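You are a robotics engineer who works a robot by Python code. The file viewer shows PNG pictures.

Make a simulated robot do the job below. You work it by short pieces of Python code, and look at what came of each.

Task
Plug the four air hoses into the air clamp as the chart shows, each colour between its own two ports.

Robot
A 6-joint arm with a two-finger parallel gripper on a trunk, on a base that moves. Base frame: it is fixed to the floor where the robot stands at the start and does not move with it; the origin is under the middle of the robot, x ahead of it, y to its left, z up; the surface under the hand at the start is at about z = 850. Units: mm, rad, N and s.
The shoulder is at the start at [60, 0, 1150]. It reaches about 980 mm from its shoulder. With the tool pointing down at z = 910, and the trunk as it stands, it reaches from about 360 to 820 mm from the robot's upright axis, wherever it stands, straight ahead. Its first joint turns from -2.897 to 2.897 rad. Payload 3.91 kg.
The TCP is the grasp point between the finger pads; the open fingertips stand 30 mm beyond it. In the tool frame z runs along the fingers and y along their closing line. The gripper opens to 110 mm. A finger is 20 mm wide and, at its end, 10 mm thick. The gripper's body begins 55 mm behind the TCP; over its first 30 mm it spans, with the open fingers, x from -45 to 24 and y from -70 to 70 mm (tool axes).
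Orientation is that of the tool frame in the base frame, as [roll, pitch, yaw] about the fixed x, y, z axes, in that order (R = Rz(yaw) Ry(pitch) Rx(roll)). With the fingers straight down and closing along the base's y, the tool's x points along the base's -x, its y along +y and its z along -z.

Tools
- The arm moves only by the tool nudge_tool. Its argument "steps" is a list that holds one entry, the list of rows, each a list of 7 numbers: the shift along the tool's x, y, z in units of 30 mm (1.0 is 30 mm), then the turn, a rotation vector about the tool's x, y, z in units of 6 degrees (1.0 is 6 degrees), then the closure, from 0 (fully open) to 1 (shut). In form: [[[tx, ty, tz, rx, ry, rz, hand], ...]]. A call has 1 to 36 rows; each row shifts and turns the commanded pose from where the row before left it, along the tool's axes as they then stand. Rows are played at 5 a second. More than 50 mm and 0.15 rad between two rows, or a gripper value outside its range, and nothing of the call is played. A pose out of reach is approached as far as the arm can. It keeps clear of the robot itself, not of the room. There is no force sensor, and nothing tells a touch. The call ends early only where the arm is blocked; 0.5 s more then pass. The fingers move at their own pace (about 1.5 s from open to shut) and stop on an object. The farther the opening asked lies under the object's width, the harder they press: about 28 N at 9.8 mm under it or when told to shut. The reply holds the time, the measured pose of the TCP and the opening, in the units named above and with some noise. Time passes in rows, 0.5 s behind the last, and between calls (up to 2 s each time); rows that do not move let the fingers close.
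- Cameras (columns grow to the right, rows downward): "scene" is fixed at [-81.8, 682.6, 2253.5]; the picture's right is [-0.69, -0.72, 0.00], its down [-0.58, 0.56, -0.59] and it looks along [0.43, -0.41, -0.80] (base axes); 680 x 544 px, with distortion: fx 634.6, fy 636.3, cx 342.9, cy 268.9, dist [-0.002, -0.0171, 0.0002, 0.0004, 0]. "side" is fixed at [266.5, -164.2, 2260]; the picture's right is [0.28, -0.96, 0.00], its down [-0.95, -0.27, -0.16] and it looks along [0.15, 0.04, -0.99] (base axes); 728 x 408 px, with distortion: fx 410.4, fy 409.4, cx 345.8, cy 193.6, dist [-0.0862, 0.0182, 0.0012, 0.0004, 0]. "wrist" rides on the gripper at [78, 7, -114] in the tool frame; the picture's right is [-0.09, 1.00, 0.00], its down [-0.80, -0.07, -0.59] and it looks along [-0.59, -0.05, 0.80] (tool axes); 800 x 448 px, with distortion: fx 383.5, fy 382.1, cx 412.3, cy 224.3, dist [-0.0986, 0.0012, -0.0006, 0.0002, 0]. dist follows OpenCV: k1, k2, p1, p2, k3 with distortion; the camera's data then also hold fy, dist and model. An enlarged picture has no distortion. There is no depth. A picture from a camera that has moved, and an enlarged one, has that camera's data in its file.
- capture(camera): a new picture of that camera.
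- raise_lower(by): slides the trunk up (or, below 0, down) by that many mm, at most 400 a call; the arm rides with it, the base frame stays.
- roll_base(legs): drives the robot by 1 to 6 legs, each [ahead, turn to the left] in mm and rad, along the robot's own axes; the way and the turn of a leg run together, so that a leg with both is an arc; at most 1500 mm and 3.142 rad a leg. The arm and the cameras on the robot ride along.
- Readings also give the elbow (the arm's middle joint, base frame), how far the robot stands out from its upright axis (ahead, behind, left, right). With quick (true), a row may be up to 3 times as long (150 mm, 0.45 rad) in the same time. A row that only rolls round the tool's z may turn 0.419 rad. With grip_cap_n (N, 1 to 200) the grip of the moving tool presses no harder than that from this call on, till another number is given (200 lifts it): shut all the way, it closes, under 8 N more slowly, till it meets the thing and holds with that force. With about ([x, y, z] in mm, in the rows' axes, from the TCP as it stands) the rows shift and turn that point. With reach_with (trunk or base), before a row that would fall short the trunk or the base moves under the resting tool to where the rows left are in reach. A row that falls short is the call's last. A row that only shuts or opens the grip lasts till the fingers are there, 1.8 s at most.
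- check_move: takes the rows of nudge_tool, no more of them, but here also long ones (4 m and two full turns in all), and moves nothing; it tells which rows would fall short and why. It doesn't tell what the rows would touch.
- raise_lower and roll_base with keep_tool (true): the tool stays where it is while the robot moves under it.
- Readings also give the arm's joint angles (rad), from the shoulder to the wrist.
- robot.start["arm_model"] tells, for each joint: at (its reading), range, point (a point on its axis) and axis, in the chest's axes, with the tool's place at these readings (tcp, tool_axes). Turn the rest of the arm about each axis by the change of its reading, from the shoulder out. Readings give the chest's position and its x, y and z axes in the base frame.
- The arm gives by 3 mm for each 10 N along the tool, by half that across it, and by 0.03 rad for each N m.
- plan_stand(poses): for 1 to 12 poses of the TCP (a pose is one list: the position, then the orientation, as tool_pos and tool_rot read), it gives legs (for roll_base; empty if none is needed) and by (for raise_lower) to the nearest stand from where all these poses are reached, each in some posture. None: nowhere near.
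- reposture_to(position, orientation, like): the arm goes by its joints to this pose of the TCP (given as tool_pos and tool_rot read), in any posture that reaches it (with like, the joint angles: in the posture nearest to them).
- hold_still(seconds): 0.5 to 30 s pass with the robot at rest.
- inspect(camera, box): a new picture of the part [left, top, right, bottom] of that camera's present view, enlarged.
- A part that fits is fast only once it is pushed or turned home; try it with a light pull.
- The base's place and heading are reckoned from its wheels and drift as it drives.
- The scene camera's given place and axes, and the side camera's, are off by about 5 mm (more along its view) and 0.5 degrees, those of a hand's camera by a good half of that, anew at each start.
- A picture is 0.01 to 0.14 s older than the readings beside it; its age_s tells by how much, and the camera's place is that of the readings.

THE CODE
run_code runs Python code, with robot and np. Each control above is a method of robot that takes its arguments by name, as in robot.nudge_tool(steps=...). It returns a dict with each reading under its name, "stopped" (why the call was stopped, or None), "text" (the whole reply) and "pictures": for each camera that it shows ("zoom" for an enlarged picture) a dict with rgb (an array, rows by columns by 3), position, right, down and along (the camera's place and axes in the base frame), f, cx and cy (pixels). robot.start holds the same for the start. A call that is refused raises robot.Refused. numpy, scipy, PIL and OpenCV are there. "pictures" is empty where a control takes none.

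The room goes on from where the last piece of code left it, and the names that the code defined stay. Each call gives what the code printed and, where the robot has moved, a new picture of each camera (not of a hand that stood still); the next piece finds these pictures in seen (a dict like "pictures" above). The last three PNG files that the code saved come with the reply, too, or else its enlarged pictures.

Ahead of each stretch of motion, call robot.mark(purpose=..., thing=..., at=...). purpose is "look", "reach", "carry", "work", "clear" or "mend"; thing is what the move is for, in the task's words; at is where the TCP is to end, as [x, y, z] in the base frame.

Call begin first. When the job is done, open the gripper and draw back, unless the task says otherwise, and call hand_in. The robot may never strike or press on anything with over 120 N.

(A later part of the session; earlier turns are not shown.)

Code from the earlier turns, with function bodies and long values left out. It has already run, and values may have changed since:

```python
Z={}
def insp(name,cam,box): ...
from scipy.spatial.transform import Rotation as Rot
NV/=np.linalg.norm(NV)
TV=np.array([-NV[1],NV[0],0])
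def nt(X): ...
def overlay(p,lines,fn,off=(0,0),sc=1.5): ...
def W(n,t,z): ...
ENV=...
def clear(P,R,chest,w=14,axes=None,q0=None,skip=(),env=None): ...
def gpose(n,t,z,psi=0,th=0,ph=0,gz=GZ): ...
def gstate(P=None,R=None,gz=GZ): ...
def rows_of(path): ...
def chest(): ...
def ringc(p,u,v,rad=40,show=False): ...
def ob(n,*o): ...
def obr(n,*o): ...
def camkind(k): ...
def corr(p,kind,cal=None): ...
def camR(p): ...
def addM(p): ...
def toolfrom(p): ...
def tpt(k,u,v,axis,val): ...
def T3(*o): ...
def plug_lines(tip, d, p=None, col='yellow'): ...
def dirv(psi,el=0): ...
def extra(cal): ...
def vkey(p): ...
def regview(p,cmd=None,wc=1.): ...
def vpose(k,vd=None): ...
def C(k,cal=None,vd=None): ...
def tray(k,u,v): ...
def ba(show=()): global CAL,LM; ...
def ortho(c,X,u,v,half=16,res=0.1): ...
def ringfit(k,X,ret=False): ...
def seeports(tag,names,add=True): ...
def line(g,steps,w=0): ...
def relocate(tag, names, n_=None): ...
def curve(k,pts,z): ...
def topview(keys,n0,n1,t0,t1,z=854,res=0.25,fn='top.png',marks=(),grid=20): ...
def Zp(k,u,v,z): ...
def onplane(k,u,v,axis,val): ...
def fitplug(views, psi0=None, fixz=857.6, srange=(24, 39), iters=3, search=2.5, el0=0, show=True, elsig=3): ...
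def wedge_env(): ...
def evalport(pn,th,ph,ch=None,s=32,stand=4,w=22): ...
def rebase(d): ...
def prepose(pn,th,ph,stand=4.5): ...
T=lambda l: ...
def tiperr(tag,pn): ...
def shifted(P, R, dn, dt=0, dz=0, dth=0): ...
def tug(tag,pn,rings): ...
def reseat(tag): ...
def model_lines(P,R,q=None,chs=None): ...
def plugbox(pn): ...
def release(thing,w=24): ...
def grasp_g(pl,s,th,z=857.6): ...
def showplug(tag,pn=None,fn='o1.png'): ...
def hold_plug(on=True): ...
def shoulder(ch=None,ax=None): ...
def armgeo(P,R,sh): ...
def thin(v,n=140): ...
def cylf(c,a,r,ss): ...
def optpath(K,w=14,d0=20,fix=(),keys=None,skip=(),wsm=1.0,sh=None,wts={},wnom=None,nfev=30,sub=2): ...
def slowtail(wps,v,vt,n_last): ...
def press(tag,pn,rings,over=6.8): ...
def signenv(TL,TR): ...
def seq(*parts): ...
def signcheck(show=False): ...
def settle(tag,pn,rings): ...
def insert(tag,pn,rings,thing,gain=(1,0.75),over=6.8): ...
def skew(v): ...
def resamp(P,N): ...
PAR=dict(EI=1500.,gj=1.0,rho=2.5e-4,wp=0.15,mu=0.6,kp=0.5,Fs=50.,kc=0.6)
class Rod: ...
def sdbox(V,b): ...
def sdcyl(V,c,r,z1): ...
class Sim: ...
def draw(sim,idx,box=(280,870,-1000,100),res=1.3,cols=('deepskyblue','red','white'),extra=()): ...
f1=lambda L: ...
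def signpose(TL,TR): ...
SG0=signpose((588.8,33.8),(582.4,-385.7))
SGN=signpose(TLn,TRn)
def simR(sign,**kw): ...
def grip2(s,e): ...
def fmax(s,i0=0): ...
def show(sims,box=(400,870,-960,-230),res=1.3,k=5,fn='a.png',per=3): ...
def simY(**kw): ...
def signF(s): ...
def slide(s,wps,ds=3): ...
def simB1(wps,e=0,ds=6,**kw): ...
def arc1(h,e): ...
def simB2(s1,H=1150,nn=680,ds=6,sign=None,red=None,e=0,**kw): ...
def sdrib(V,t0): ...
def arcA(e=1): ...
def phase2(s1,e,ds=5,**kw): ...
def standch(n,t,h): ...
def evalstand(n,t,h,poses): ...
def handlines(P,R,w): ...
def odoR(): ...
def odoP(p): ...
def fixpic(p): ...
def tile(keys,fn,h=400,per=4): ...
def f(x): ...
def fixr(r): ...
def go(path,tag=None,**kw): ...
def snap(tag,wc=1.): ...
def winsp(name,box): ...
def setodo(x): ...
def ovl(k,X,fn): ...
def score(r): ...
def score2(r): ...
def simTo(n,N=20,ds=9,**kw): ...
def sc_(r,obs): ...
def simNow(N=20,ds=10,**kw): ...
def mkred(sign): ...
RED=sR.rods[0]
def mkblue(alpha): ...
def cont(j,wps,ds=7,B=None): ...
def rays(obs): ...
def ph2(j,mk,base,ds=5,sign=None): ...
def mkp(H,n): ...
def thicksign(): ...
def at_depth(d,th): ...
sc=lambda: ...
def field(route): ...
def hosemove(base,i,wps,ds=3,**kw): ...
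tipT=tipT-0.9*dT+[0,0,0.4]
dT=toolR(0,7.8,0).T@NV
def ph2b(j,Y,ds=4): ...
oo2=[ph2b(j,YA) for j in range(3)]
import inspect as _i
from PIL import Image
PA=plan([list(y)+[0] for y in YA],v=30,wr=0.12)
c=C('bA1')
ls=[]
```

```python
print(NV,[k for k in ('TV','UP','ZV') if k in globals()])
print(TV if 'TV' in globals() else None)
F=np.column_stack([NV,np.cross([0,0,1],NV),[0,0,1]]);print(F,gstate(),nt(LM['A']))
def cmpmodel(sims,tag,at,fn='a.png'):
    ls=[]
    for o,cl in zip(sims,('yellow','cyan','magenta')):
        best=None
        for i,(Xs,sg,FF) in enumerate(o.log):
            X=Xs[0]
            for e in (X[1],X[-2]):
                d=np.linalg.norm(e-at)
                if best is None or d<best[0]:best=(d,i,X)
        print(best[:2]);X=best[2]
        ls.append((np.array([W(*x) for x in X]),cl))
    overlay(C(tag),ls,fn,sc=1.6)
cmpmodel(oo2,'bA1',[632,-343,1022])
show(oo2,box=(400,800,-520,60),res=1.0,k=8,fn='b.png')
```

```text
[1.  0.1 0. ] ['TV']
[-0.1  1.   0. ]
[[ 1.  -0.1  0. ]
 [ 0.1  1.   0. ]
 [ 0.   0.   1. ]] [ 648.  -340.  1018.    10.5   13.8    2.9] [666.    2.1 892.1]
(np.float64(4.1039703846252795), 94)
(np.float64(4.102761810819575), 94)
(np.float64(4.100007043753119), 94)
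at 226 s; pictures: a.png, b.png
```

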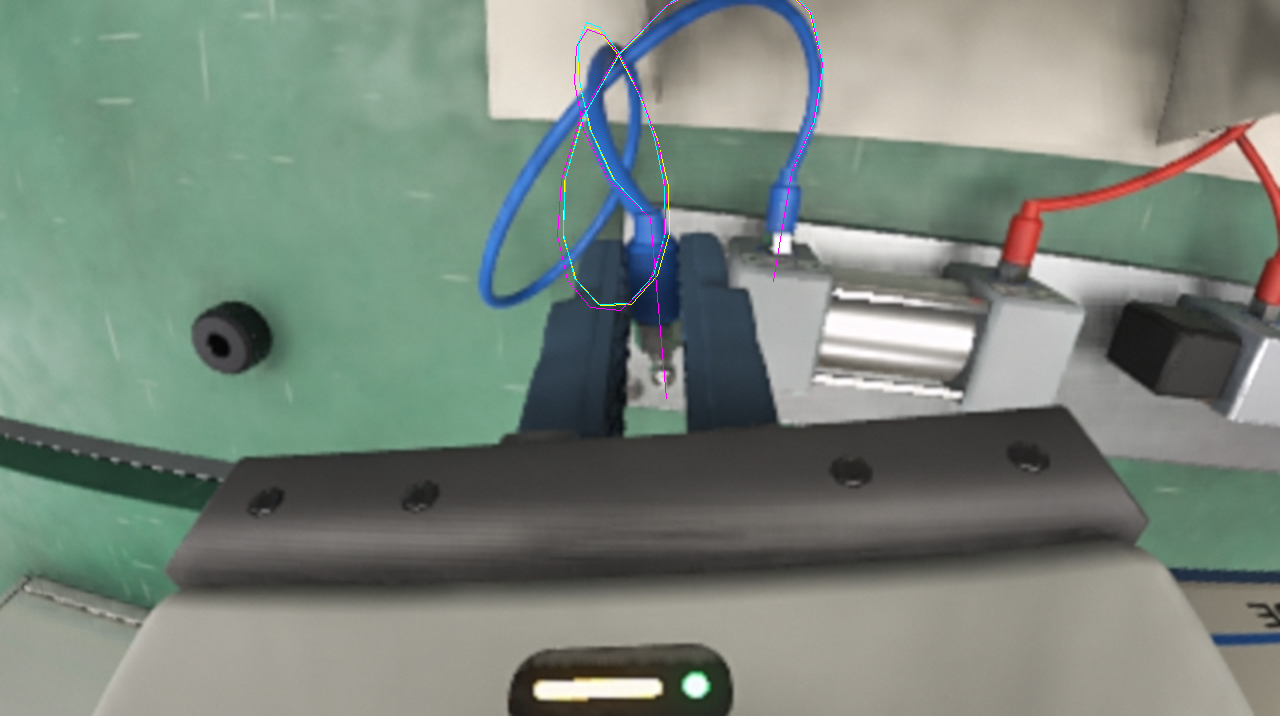

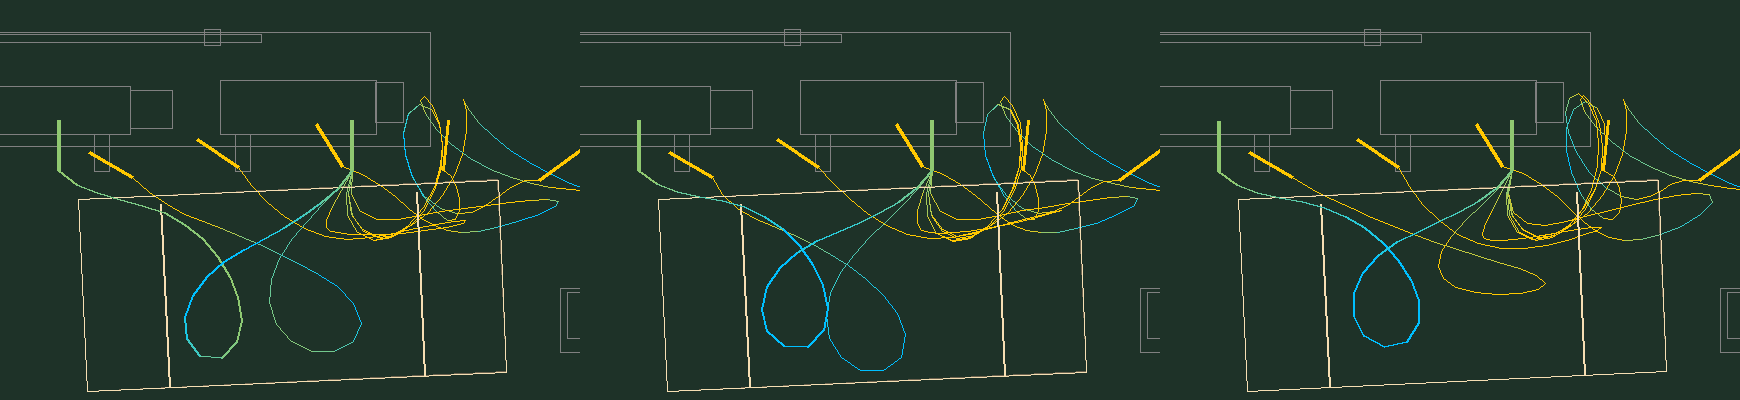

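```python
go(PA[23:32])
signcheck()
snap('bA2')
cmpmodel(oo2,'bA2',[628,-129,970],'c.png')
insp('m1','scene',[280,140,460,320]);insp('m2','side',[290,70,460,200])
Image.fromarray(Z['m1']['rgb']).save('a.png');Image.fromarray(Z['m2']['rgb']).save('b.png')
```

```text
t 228.6 cmd [ 636.9 -114.8  965.3   60.4   18.4   -0.9] meas [ 637.8 -112.4  965.1   60.2   18.    -0.8] w 12.6 chest [  98.8 -421.3 1150.7] q [-45.  57.   0.  63.  -7.  77. -24.]
sign shift [([-0.4, -0.3], 0.99), ([-19.7, -59.2], 0.35), ([53.6, 20.7], 0.55)]
cam-derived [ 637.2 -112.6  964.3   60.4   18.    -0.9] fused [ 637.3 -113.3  964.9   60.3   18.2   -0.9]
(np.float64(4.560359853661457), 152)
(np.float64(4.563798660062902), 152)
(np.float64(4.558478269580658), 152)
at 229 s; pictures: scene, wrist, side, c.png, a.png, b.png
```

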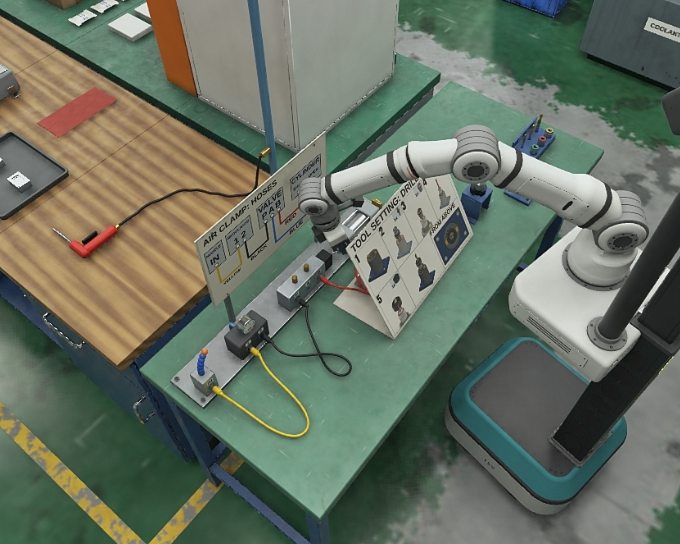

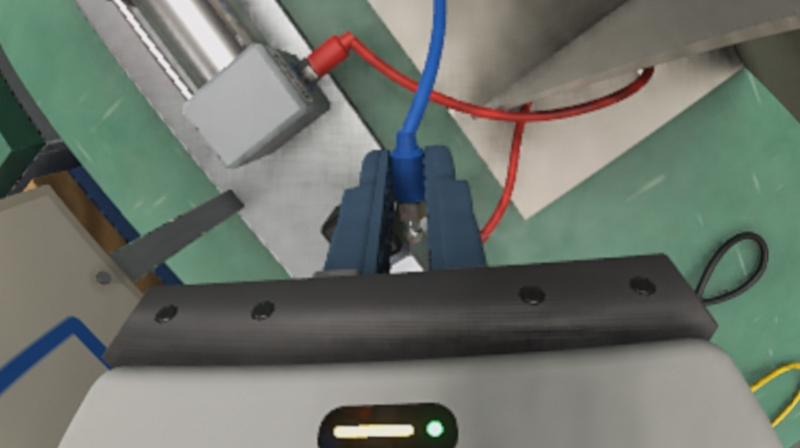

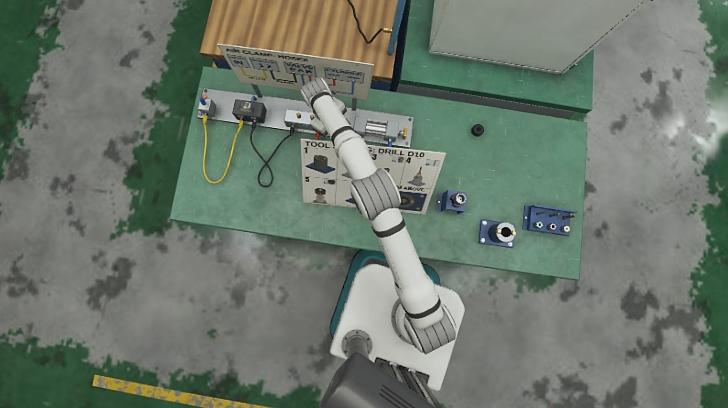

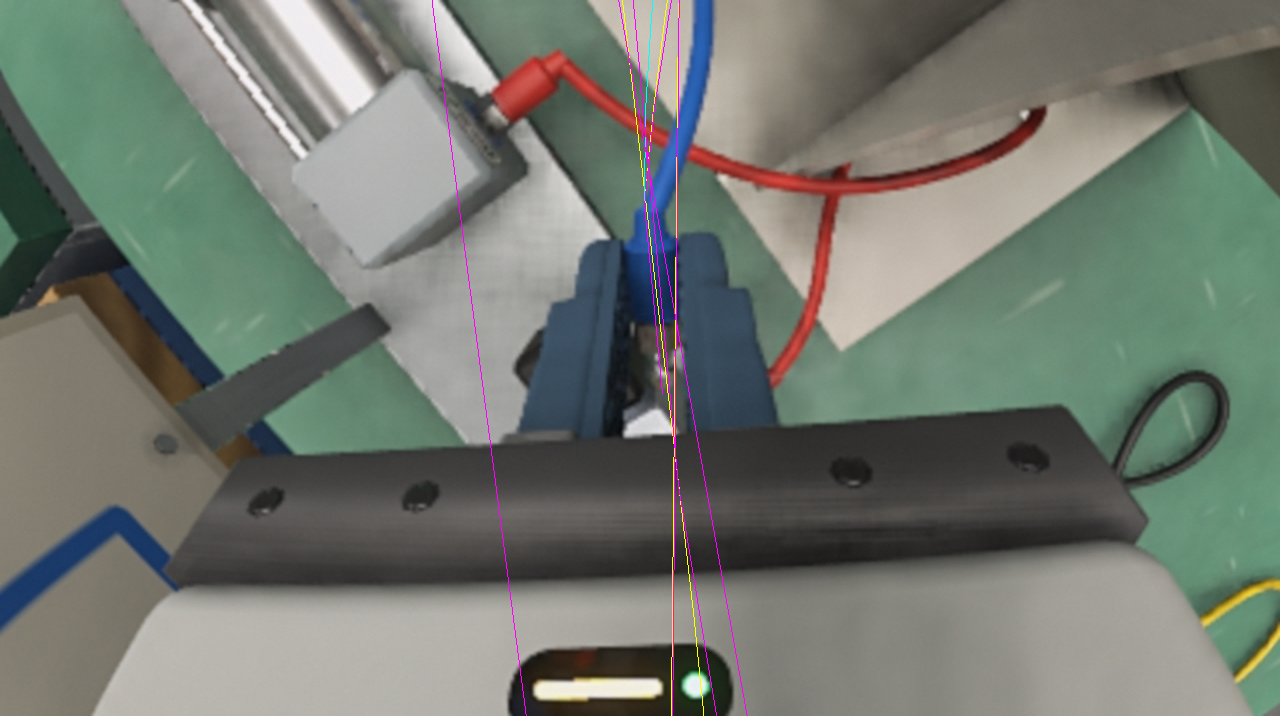

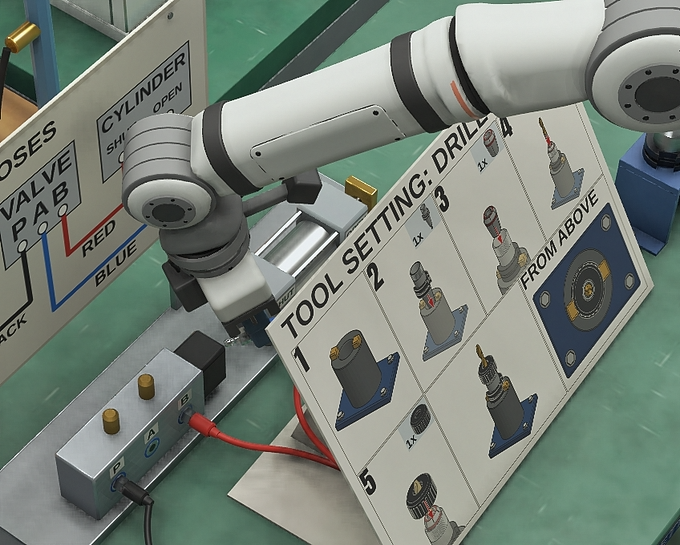

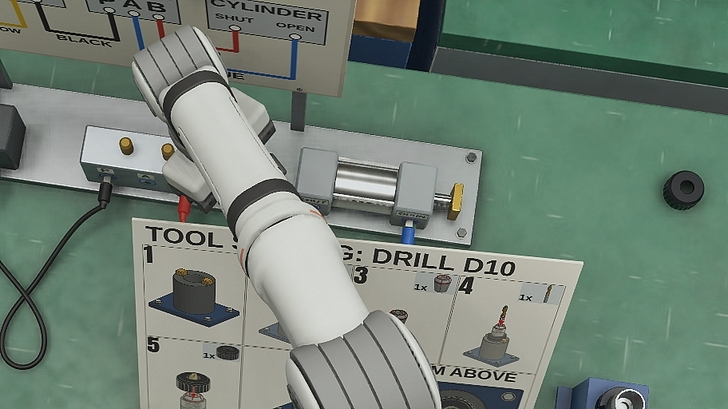

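```python
go(PA[32:])
signcheck()
snap('bA3');relocate('bA3',['A']);showplug('bA3','A')
insp('m1','scene',[270,220,390,340]);Image.fromarray(Z['m1']['rgb']).save('a.png')
```

```text
t 232.2 cmd [628.1   2.  892.5   0.1   7.8  -0. ] meas [629.3   2.5 893.6   0.1   7.9  -0.1] w 12.6 chest [  98.9 -421.2 1150.6] q [-49.  65.   0.  55.   5.  65.  36.]
sign shift [([-0.4, -0.3], 1.0), ([-19.3, -61.7], 0.4), ([-0.3, -0.2], 1.0)]
cam-derived [629.    3.4 894.5   0.3   7.9  -0.2] fused [628.8   2.6 893.5   0.2   7.9  -0.1]
rings [('A', np.float64(9.11), 40)] res 0.3 G [629.8   2.  894.2   0.2   7.9  -0.1]
tip - port (n,t,z) [-3.3  0.1  1.7] dir [100.    0.3  -0.1]
at 232 s; pictures: scene, wrist, side, o1.png, a.png
```

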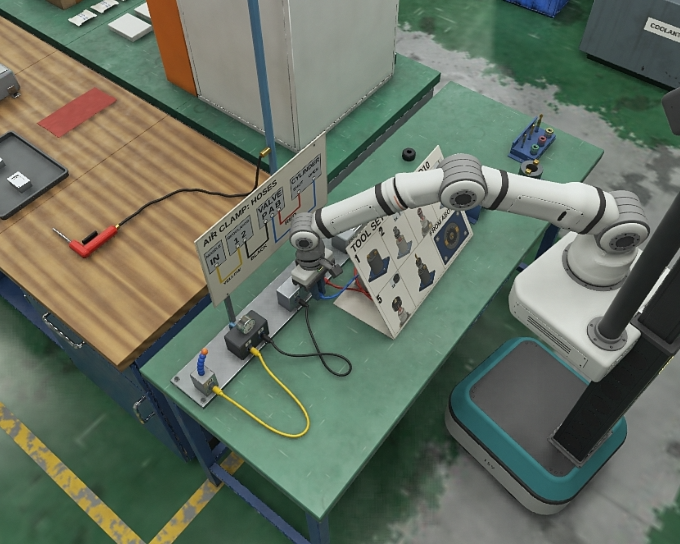

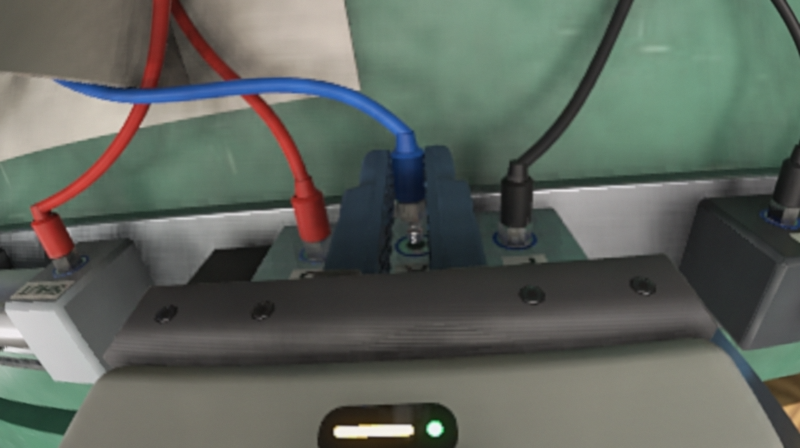

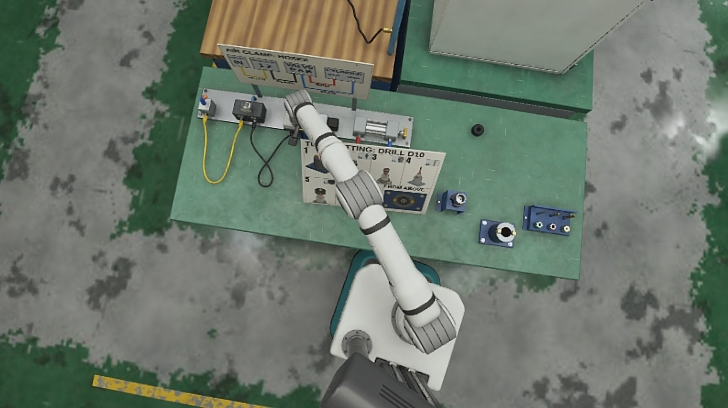

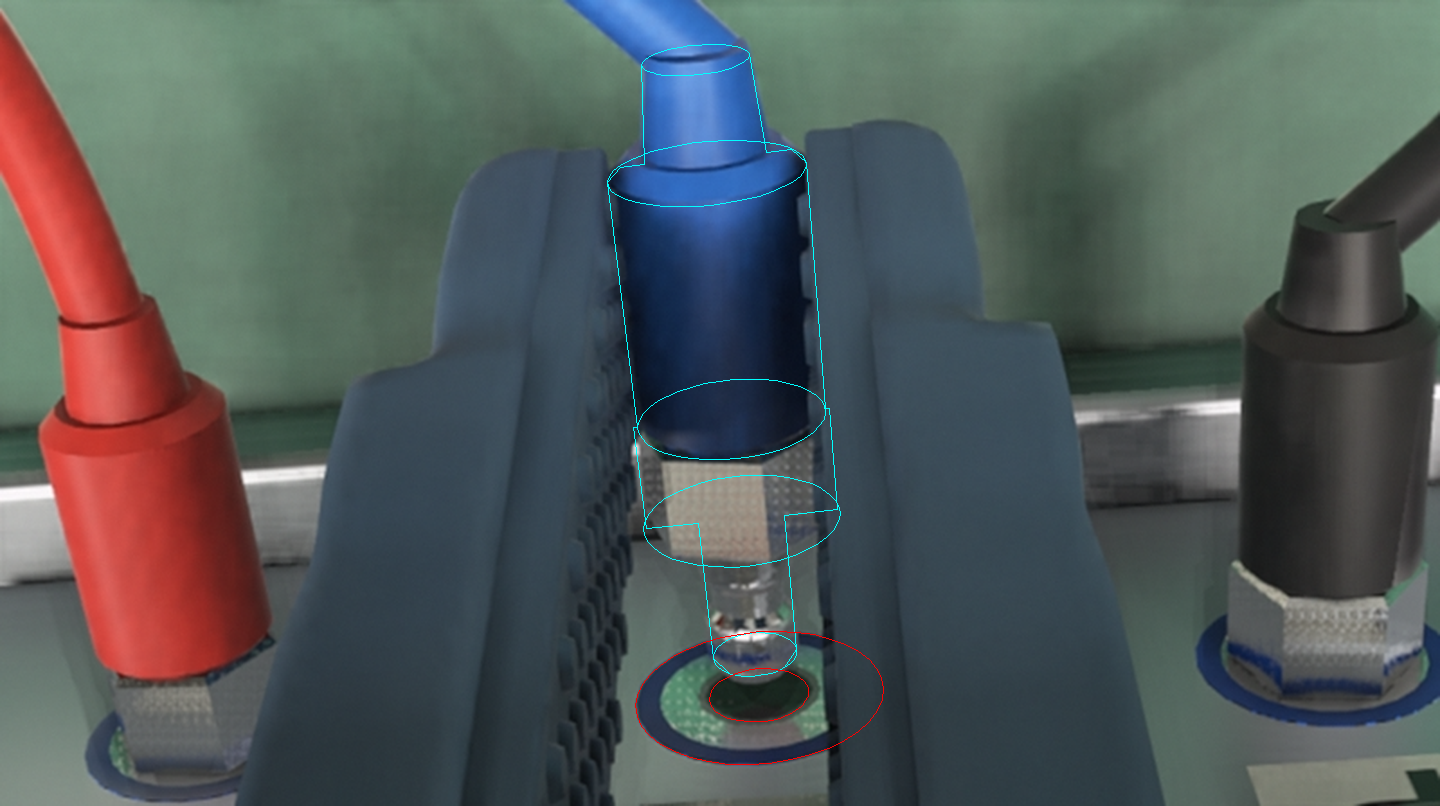

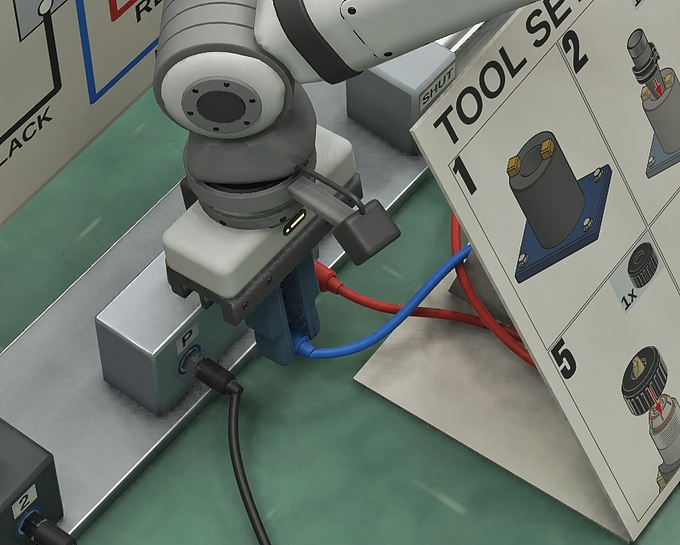

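```python
ok=insert('bA3','A',['A'],"push blue hose into valve port A");print(ok)
```

```text
err [-3.3  0.1  1.3]
t 233.4 cmd [637.4   1.9 891.2   0.1   7.8  -0. ] meas [637.2   1.7 892.8   0.3   8.   -0.1] w 12.6 chest [  98.5 -420.6 1149.7] q [-49.  67.   0.  53.   5.  67.  35.]
cam-derived [635.8   2.4 892.4   0.4   8.1  -0.1] fused [636.6   2.  892.4   0.3   8.   -0.1]
rings [('A', np.float64(9.05), 32)] res 0.1 G [636.9   1.7 892.6   0.3   8.   -0.1]
after entry [ 3.8 -0.2  0. ]
t 234.8 cmd [651.2   1.9 891.2   0.1   6.8  -0. ] meas [645.3   2.  892.8   0.    7.7   0.1] w 12.5 chest [  98.3 -421.4 1149.9] q [-48.  69.   0.  49.   5.  69.  36.]
cam-derived [645.7   4.2 893.7   0.1   7.8   0.1] fused [645.5   3.1 893.3   0.1   7.8   0.1]
rings [] res None G [645.5   3.1 893.3   0.1   7.8   0.1]
tip - port (n,t,z) [12.4  1.1  0.8] dir [100.    0.1   0. ]
True
at 235 s; pictures: scene, wrist, side, o1.png
```

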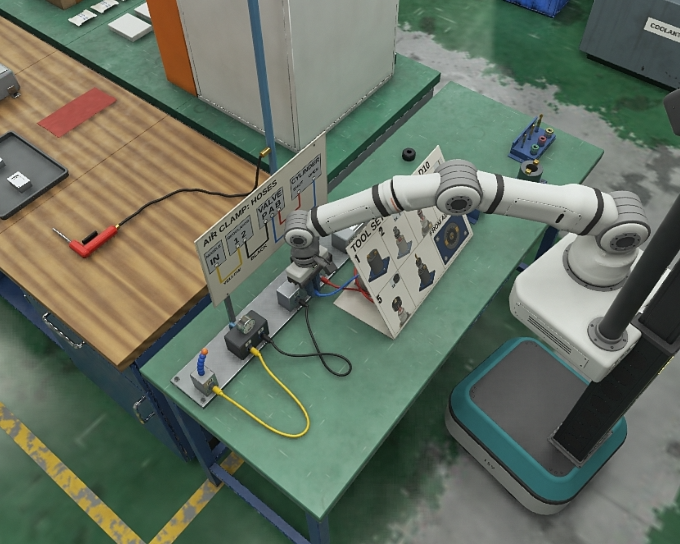

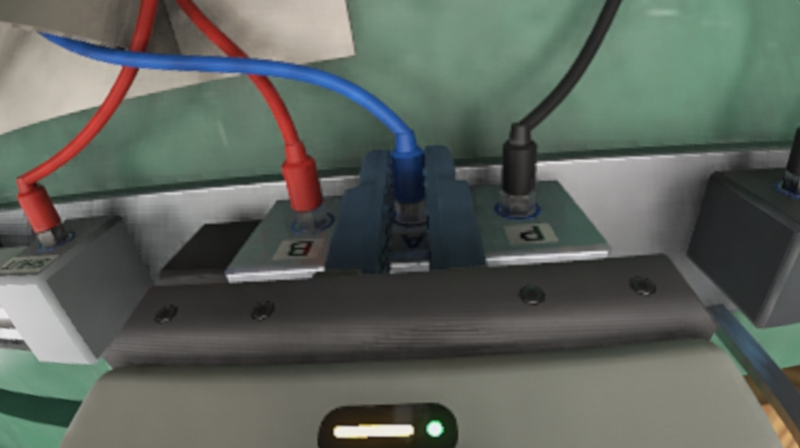

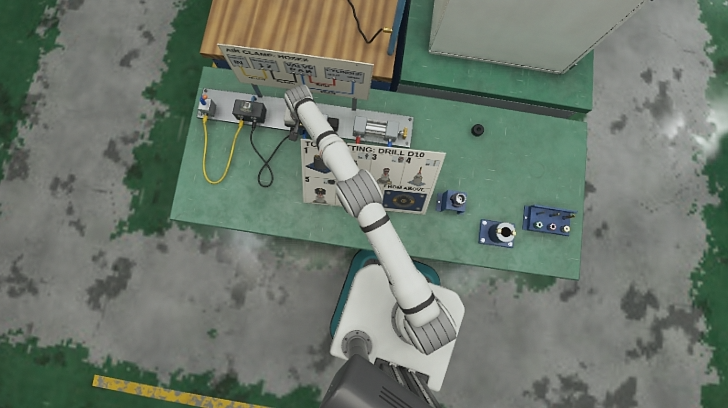

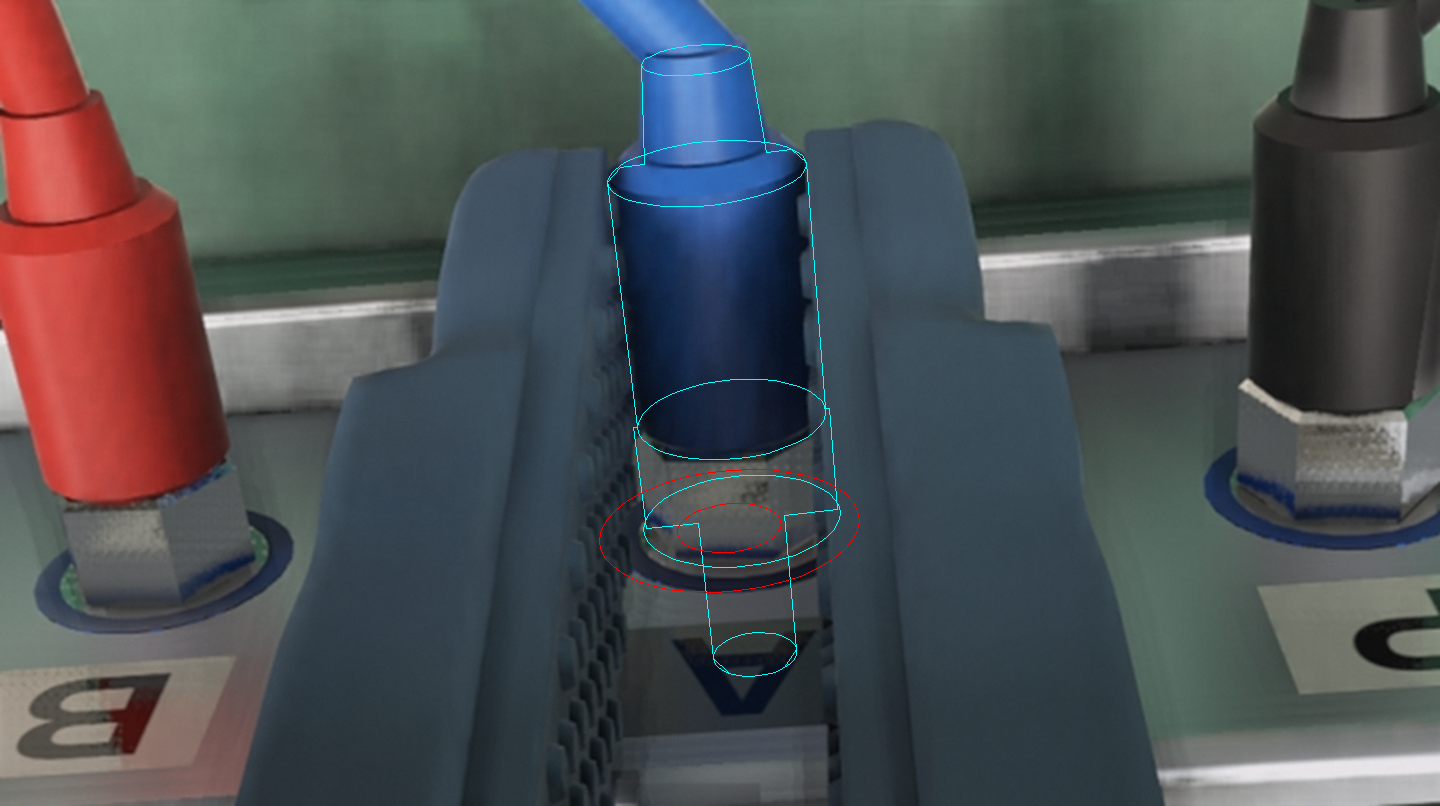

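```python
tug('bA3','A',['A','P','B'])
```

```text
t 235.7 cmd [641.1   1.9 891.2   0.1   8.3  -0. ] meas [645.3   1.9 893.    0.1   8.   -0.2] w 12.5 chest [ 100.4 -421.9 1150.2] q [-48.  68.   0.  50.   5.  68.  35.]
cam-derived [646.1   1.8 893.3   0.1   8.   -0.1] fused [645.7   1.8 893.1   0.1   8.   -0.2]
rings [('P', np.float64(8.99), 42), ('B', np.float64(9.01), 45)] res 0.1 G [645.7   2.1 892.9   0.1   8.   -0.2]
tip - port (n,t,z) [12.6  0.1  0.3] dir [100.    0.2  -0.4]
at 236 s; pictures: scene, wrist, side, o1.png
```

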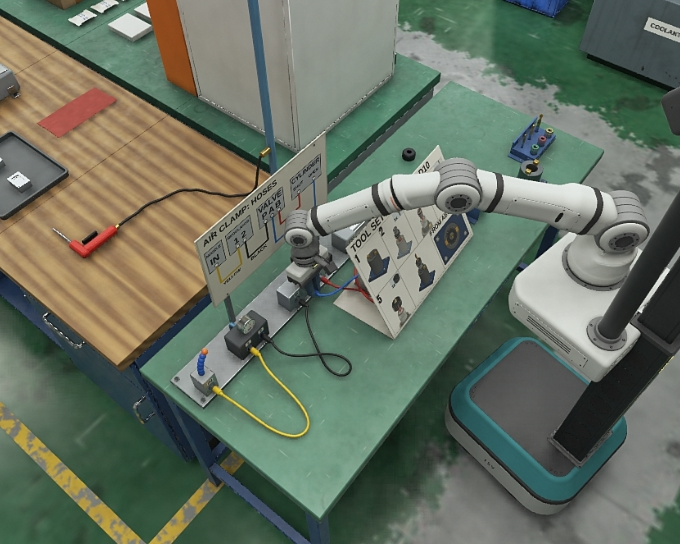

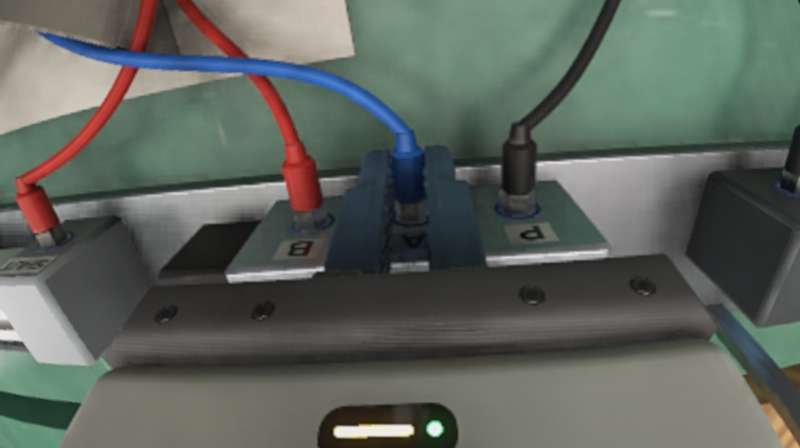

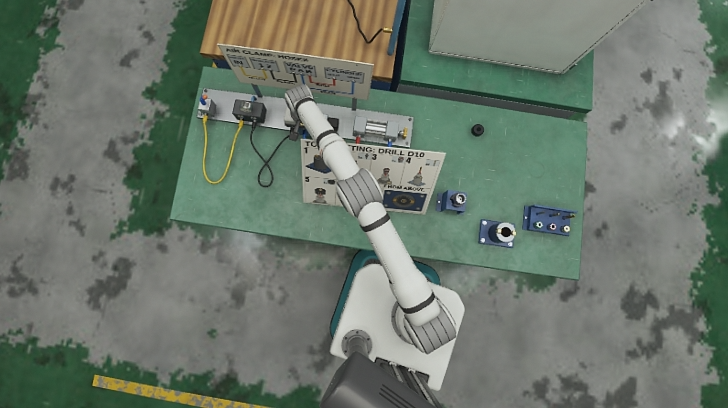

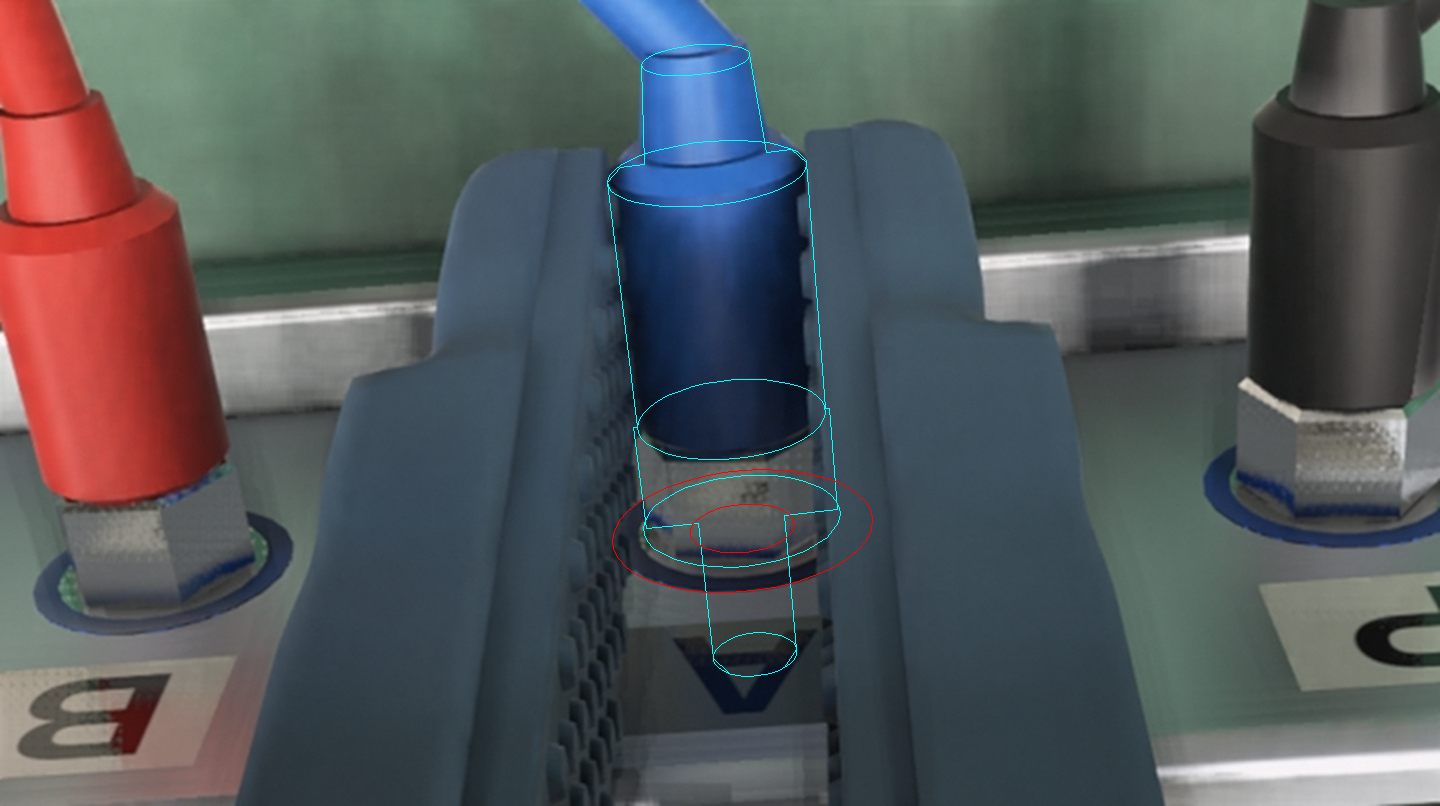

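```python
import time, copy
print(type(RED), RED.__dict__.keys() if hasattr(RED,'__dict__') else None)
print(PAR,SG0,SGN)
if hasattr(RED,'rods'):
    print(RED.sign,np.round(RED.rods[0].X()[::2]).astype(int).tolist(),RED.F, RED.rods[0].fix.keys())
else: print(np.round(RED.X()[::2]).astype(int).tolist())
print([k for k in oo2[0].stat], oo2[0].sign, oo2[0].signfix, oo2[0].__dict__.keys(), oo2[0].rods[0].__dict__.keys())
print(list(ENV.keys()))
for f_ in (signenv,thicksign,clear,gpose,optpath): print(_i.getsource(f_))
```

```text
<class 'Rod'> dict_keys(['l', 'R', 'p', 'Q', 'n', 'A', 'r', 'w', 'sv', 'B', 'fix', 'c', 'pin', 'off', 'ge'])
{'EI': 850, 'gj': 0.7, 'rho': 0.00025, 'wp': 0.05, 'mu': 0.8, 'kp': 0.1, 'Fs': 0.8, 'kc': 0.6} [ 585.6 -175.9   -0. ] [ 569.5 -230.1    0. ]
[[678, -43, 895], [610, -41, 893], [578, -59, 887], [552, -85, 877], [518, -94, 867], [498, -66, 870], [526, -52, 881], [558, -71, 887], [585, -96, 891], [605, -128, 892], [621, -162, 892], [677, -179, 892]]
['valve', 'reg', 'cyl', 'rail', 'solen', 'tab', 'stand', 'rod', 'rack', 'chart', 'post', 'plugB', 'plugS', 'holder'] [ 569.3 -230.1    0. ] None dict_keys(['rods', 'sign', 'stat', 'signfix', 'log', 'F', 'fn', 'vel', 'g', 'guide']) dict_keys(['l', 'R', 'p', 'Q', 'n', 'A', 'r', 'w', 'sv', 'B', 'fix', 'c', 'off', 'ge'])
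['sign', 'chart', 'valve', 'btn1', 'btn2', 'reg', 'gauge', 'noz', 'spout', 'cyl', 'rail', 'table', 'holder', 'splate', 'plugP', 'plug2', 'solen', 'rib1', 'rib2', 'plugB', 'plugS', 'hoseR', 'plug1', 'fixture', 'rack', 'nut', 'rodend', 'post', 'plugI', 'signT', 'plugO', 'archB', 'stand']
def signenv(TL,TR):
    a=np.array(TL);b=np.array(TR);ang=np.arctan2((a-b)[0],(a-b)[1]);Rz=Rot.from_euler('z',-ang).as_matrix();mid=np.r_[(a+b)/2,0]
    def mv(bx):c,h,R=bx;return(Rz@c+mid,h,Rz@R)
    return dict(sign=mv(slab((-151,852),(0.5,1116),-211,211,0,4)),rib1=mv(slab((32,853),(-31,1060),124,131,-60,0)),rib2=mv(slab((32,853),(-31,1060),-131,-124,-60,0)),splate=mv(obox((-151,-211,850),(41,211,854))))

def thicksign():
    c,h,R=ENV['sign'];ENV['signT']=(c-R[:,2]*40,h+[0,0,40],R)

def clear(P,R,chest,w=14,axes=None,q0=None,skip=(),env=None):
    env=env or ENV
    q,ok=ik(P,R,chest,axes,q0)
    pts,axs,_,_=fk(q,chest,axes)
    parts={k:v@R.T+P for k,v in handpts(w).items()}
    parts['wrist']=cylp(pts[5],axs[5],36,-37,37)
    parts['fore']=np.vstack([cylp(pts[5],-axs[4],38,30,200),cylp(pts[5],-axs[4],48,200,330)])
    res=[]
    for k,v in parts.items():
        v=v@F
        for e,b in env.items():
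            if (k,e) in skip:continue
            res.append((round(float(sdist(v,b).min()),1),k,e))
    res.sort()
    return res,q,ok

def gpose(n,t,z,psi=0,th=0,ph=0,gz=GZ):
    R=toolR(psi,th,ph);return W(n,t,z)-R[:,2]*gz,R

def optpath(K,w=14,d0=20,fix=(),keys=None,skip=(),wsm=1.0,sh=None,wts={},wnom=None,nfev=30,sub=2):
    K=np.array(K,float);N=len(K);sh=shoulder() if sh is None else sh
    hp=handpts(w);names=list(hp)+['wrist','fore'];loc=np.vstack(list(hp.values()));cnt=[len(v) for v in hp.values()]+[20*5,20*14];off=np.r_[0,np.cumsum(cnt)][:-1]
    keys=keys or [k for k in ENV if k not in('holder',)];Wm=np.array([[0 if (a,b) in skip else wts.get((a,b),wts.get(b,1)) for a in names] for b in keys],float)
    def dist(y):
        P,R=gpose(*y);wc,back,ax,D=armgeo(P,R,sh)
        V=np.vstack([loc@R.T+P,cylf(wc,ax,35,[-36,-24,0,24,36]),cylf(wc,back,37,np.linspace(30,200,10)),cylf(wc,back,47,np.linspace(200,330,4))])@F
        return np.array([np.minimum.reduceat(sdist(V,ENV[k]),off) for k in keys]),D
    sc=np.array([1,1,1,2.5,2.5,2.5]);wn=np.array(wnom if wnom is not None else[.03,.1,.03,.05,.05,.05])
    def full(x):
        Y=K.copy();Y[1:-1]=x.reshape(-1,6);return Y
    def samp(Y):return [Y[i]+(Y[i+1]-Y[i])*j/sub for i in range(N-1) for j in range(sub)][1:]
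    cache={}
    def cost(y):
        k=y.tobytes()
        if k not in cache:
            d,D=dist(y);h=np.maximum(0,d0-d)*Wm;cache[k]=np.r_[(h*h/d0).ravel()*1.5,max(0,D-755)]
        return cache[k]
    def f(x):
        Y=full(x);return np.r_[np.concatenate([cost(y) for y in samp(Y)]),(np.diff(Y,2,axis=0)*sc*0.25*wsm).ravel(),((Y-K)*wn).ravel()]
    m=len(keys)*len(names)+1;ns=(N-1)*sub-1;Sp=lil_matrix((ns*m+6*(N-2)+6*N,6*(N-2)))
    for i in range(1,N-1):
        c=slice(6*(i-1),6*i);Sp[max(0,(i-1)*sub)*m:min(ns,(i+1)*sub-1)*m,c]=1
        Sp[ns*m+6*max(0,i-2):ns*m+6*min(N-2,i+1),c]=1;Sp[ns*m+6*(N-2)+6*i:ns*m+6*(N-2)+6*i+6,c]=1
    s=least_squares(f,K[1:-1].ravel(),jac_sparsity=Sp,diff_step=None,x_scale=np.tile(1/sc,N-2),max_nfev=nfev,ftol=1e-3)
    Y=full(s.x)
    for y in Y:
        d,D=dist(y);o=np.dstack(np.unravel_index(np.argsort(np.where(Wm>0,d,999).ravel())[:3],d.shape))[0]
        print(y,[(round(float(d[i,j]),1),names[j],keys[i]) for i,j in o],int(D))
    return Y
at 236 s; pictures: none, as the robot has not moved
```

```python
t0=time.time()
Bl=copy.deepcopy(oo2[1].rods[0]);Rd=copy.deepcopy(RED)
print(Bl.fix.keys(),Rd.fix.keys(),Rd.pin,getattr(Bl,'pin',None),Rd.l.sum(),Bl.l.sum())
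print({k:(np.round(v[0],1)) for k,v in Bl.fix.items()},{k:(np.round(v[0],1)) for k,v in Rd.fix.items()})
Bl.aim([645.5,2.1,892.1,0,0,0])
st={k:v for k,v in oo2[1].stat.items() if k not in('plugB','plugS')}
s0=Sim([Bl,Rd],sign=SGN,stat=st);s0.signfix=np.array(SGN)
for i in range(30):s0.step();s0.rec()
print(time.time()-t0,s0.sign,signF(s0),s0.F)
show([s0],box=(400,720,-480,60),res=0.7,k=2,fn='a.png')
overlay(C('bA3p'),[(np.array([W(*x) for x in r_.X() ]),cl) for r_,cl in zip(s0.rods,('cyan','yellow'))],'b.png')
overlay(C('m1'),[(np.array([W(*x) for x in r_.X() ]),cl) for r_,cl in zip(s0.rods,('cyan','yellow'))],'c.png')
```

```text
dict_keys([1, 0]) dict_keys([0, 1]) 20 0 476.49331538872957 700.0103072800159
{1: array([ 629. , -292.7,  892. ]), 0: array([629.,   2., 892.])} {0: array([629. , -42.7, 892. ]), 1: array([ 629. , -182.9,  892. ])}
5.998006820678711 [ 569.5 -230.1    0. ] [-0.3 -0.4 -0. ] {'end01': array([ 0.1,  0. , -0.1]), 'end00': array([ 0. , -0.1, -0.1]), 'end10': array([ 0.4, -0. , -0.1]), 'end11': array([-0.2,  0.4, -0.1]), 'splate': array([-0. ,  0. , -0.1]), 'srib1': array([-0.3, -0.4,  0. ]), 'self': array([ 0.,  0., -0.])}
at 236 s; pictures: a.png, b.png, c.png
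```

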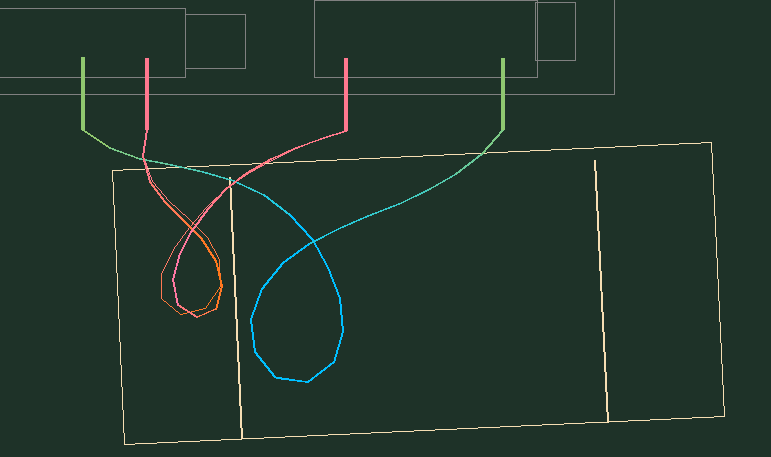

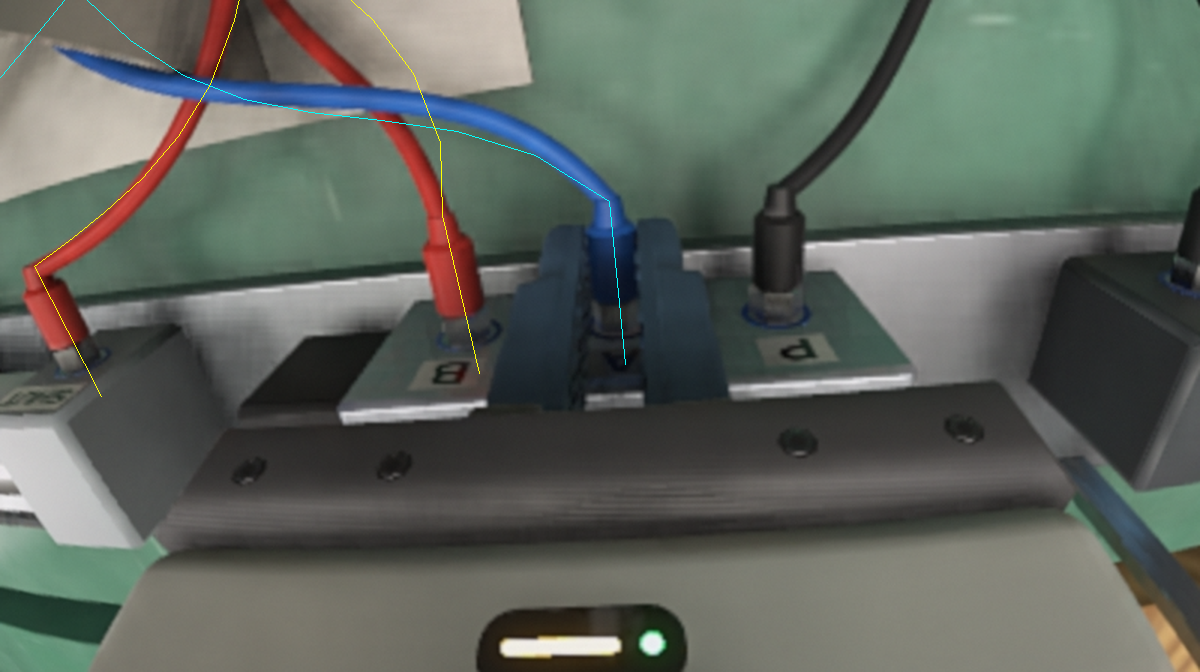

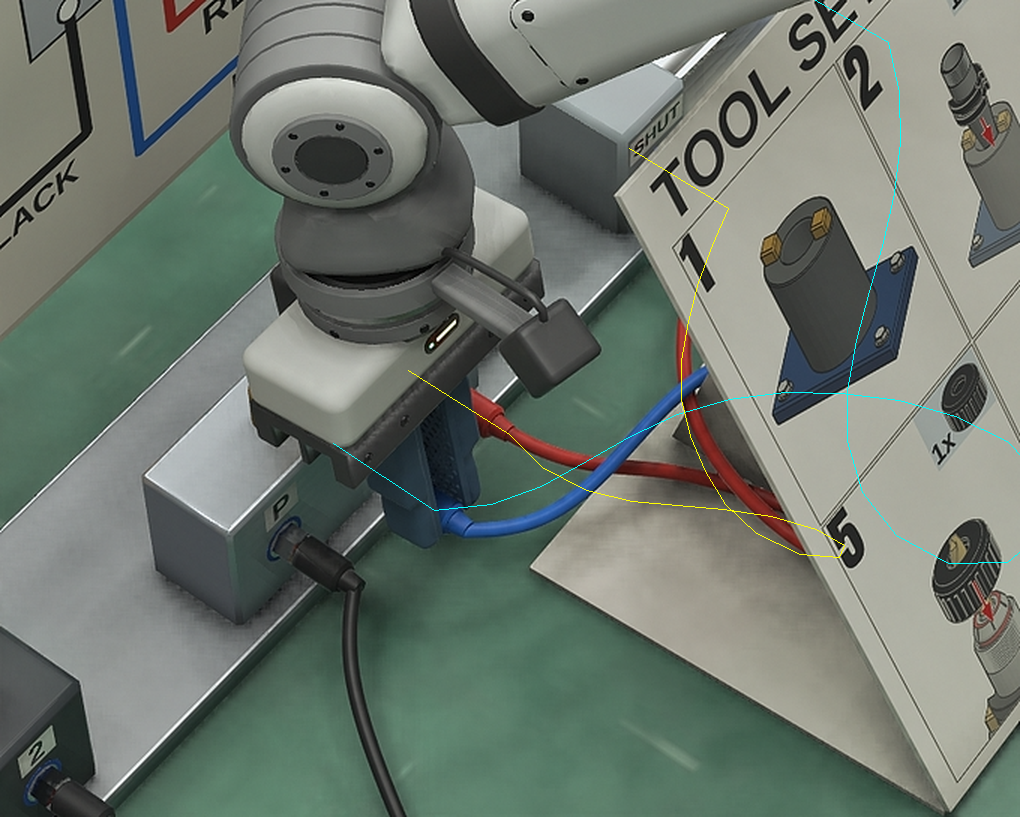

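```python
t0=time.time()
def trial(wps,base=s0):
    s=copy.deepcopy(base);s.log=[];s.rec()
    slide(s,[np.array(SG0)+[a,b,np.radians(c_)] for a,b,c_ in wps],ds=3.5)
    Fm=max(np.linalg.norm(sum([v for k,v in l[2].items() if k in('sboard','splate','srib1','srib2')],np.zeros(3))[:2]) for l in s.log)
    print(wps,'final F',np.round(signF(s),2).tolist(),'max',round(Fm,2),{k:np.round(v,2).tolist() for k,v in s.F.items() if k[0]=='s'},round(time.time()-t0))
    return s
tr=[trial([(-100,-50,2),(-135,-30,0),(-130,0,0),(-22,0,0)]),trial([(-90,-45,2),(-110,-20,0),(-100,10,0),(-22,0,0)])]
show(tr,box=(280,720,-480,80),res=0.8,k=7,fn='a.png')
```

```text
[(-100, -50, 2), (-135, -30, 0), (-130, 0, 0), (-22, 0, 0)] final F [-0.21, 0.07, -0.17] max 0.5 {'splate': [-0.07, -0.01, -0.12], 'srib1': [-0.15, 0.09, -0.05], 'self': [-0.01, -0.0, -0.02]} 16
[(-90, -45, 2), (-110, -20, 0), (-100, 10, 0), (-22, 0, 0)] final F [-0.28, -0.24, 0.06] max 0.65 {'splate': [-0.05, 0.01, -0.09], 'srib1': [-0.23, -0.25, 0.15], 'self': [0.01, -0.0, 0.01]} 28
at 236 s; pictures: a.png
```

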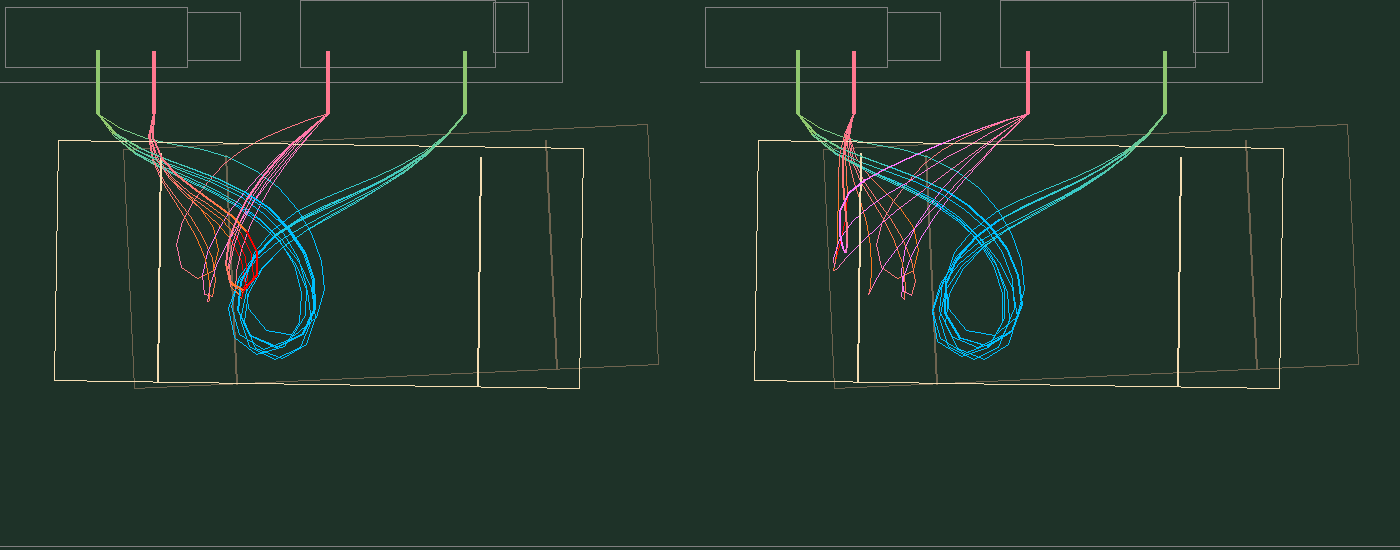

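```python
ENV.pop('archB',None)
TIP=(tipT.copy(),dT.copy())
def signgrip(sg,d,off=0):
    # G pose d mm down the board from the top edge's middle, for sign pose sg
    a=sg[2];Rz=Rot.from_euler('z',a).as_matrix();s30,c30=np.sin(np.radians(29.9)),np.cos(np.radians(29.9))
    p=np.r_[sg[:2],1115.]+Rz@(np.array([-s30,0,-c30])*d+np.array([c30,0,-s30])*off)
    return np.r_[p,90+np.degrees(a),0,-29.9]
print(signgrip(SGN,-25,1.5),signgrip(SGN,24,1.5));P_,R_=gpose(*signgrip(SGN,24));print((F.T@R_).round(3).tolist())
```

```text
[ 583.2 -229.5 1135.9   92.6    0.   -29.9] [ 558.8 -230.6 1093.4   92.6    0.   -29.9]
[[0.046, -0.866, -0.498], [-0.999, -0.04, -0.023], [0.0, 0.498, -0.867]]
at 236 s; pictures: none, as the robot has not moved
```

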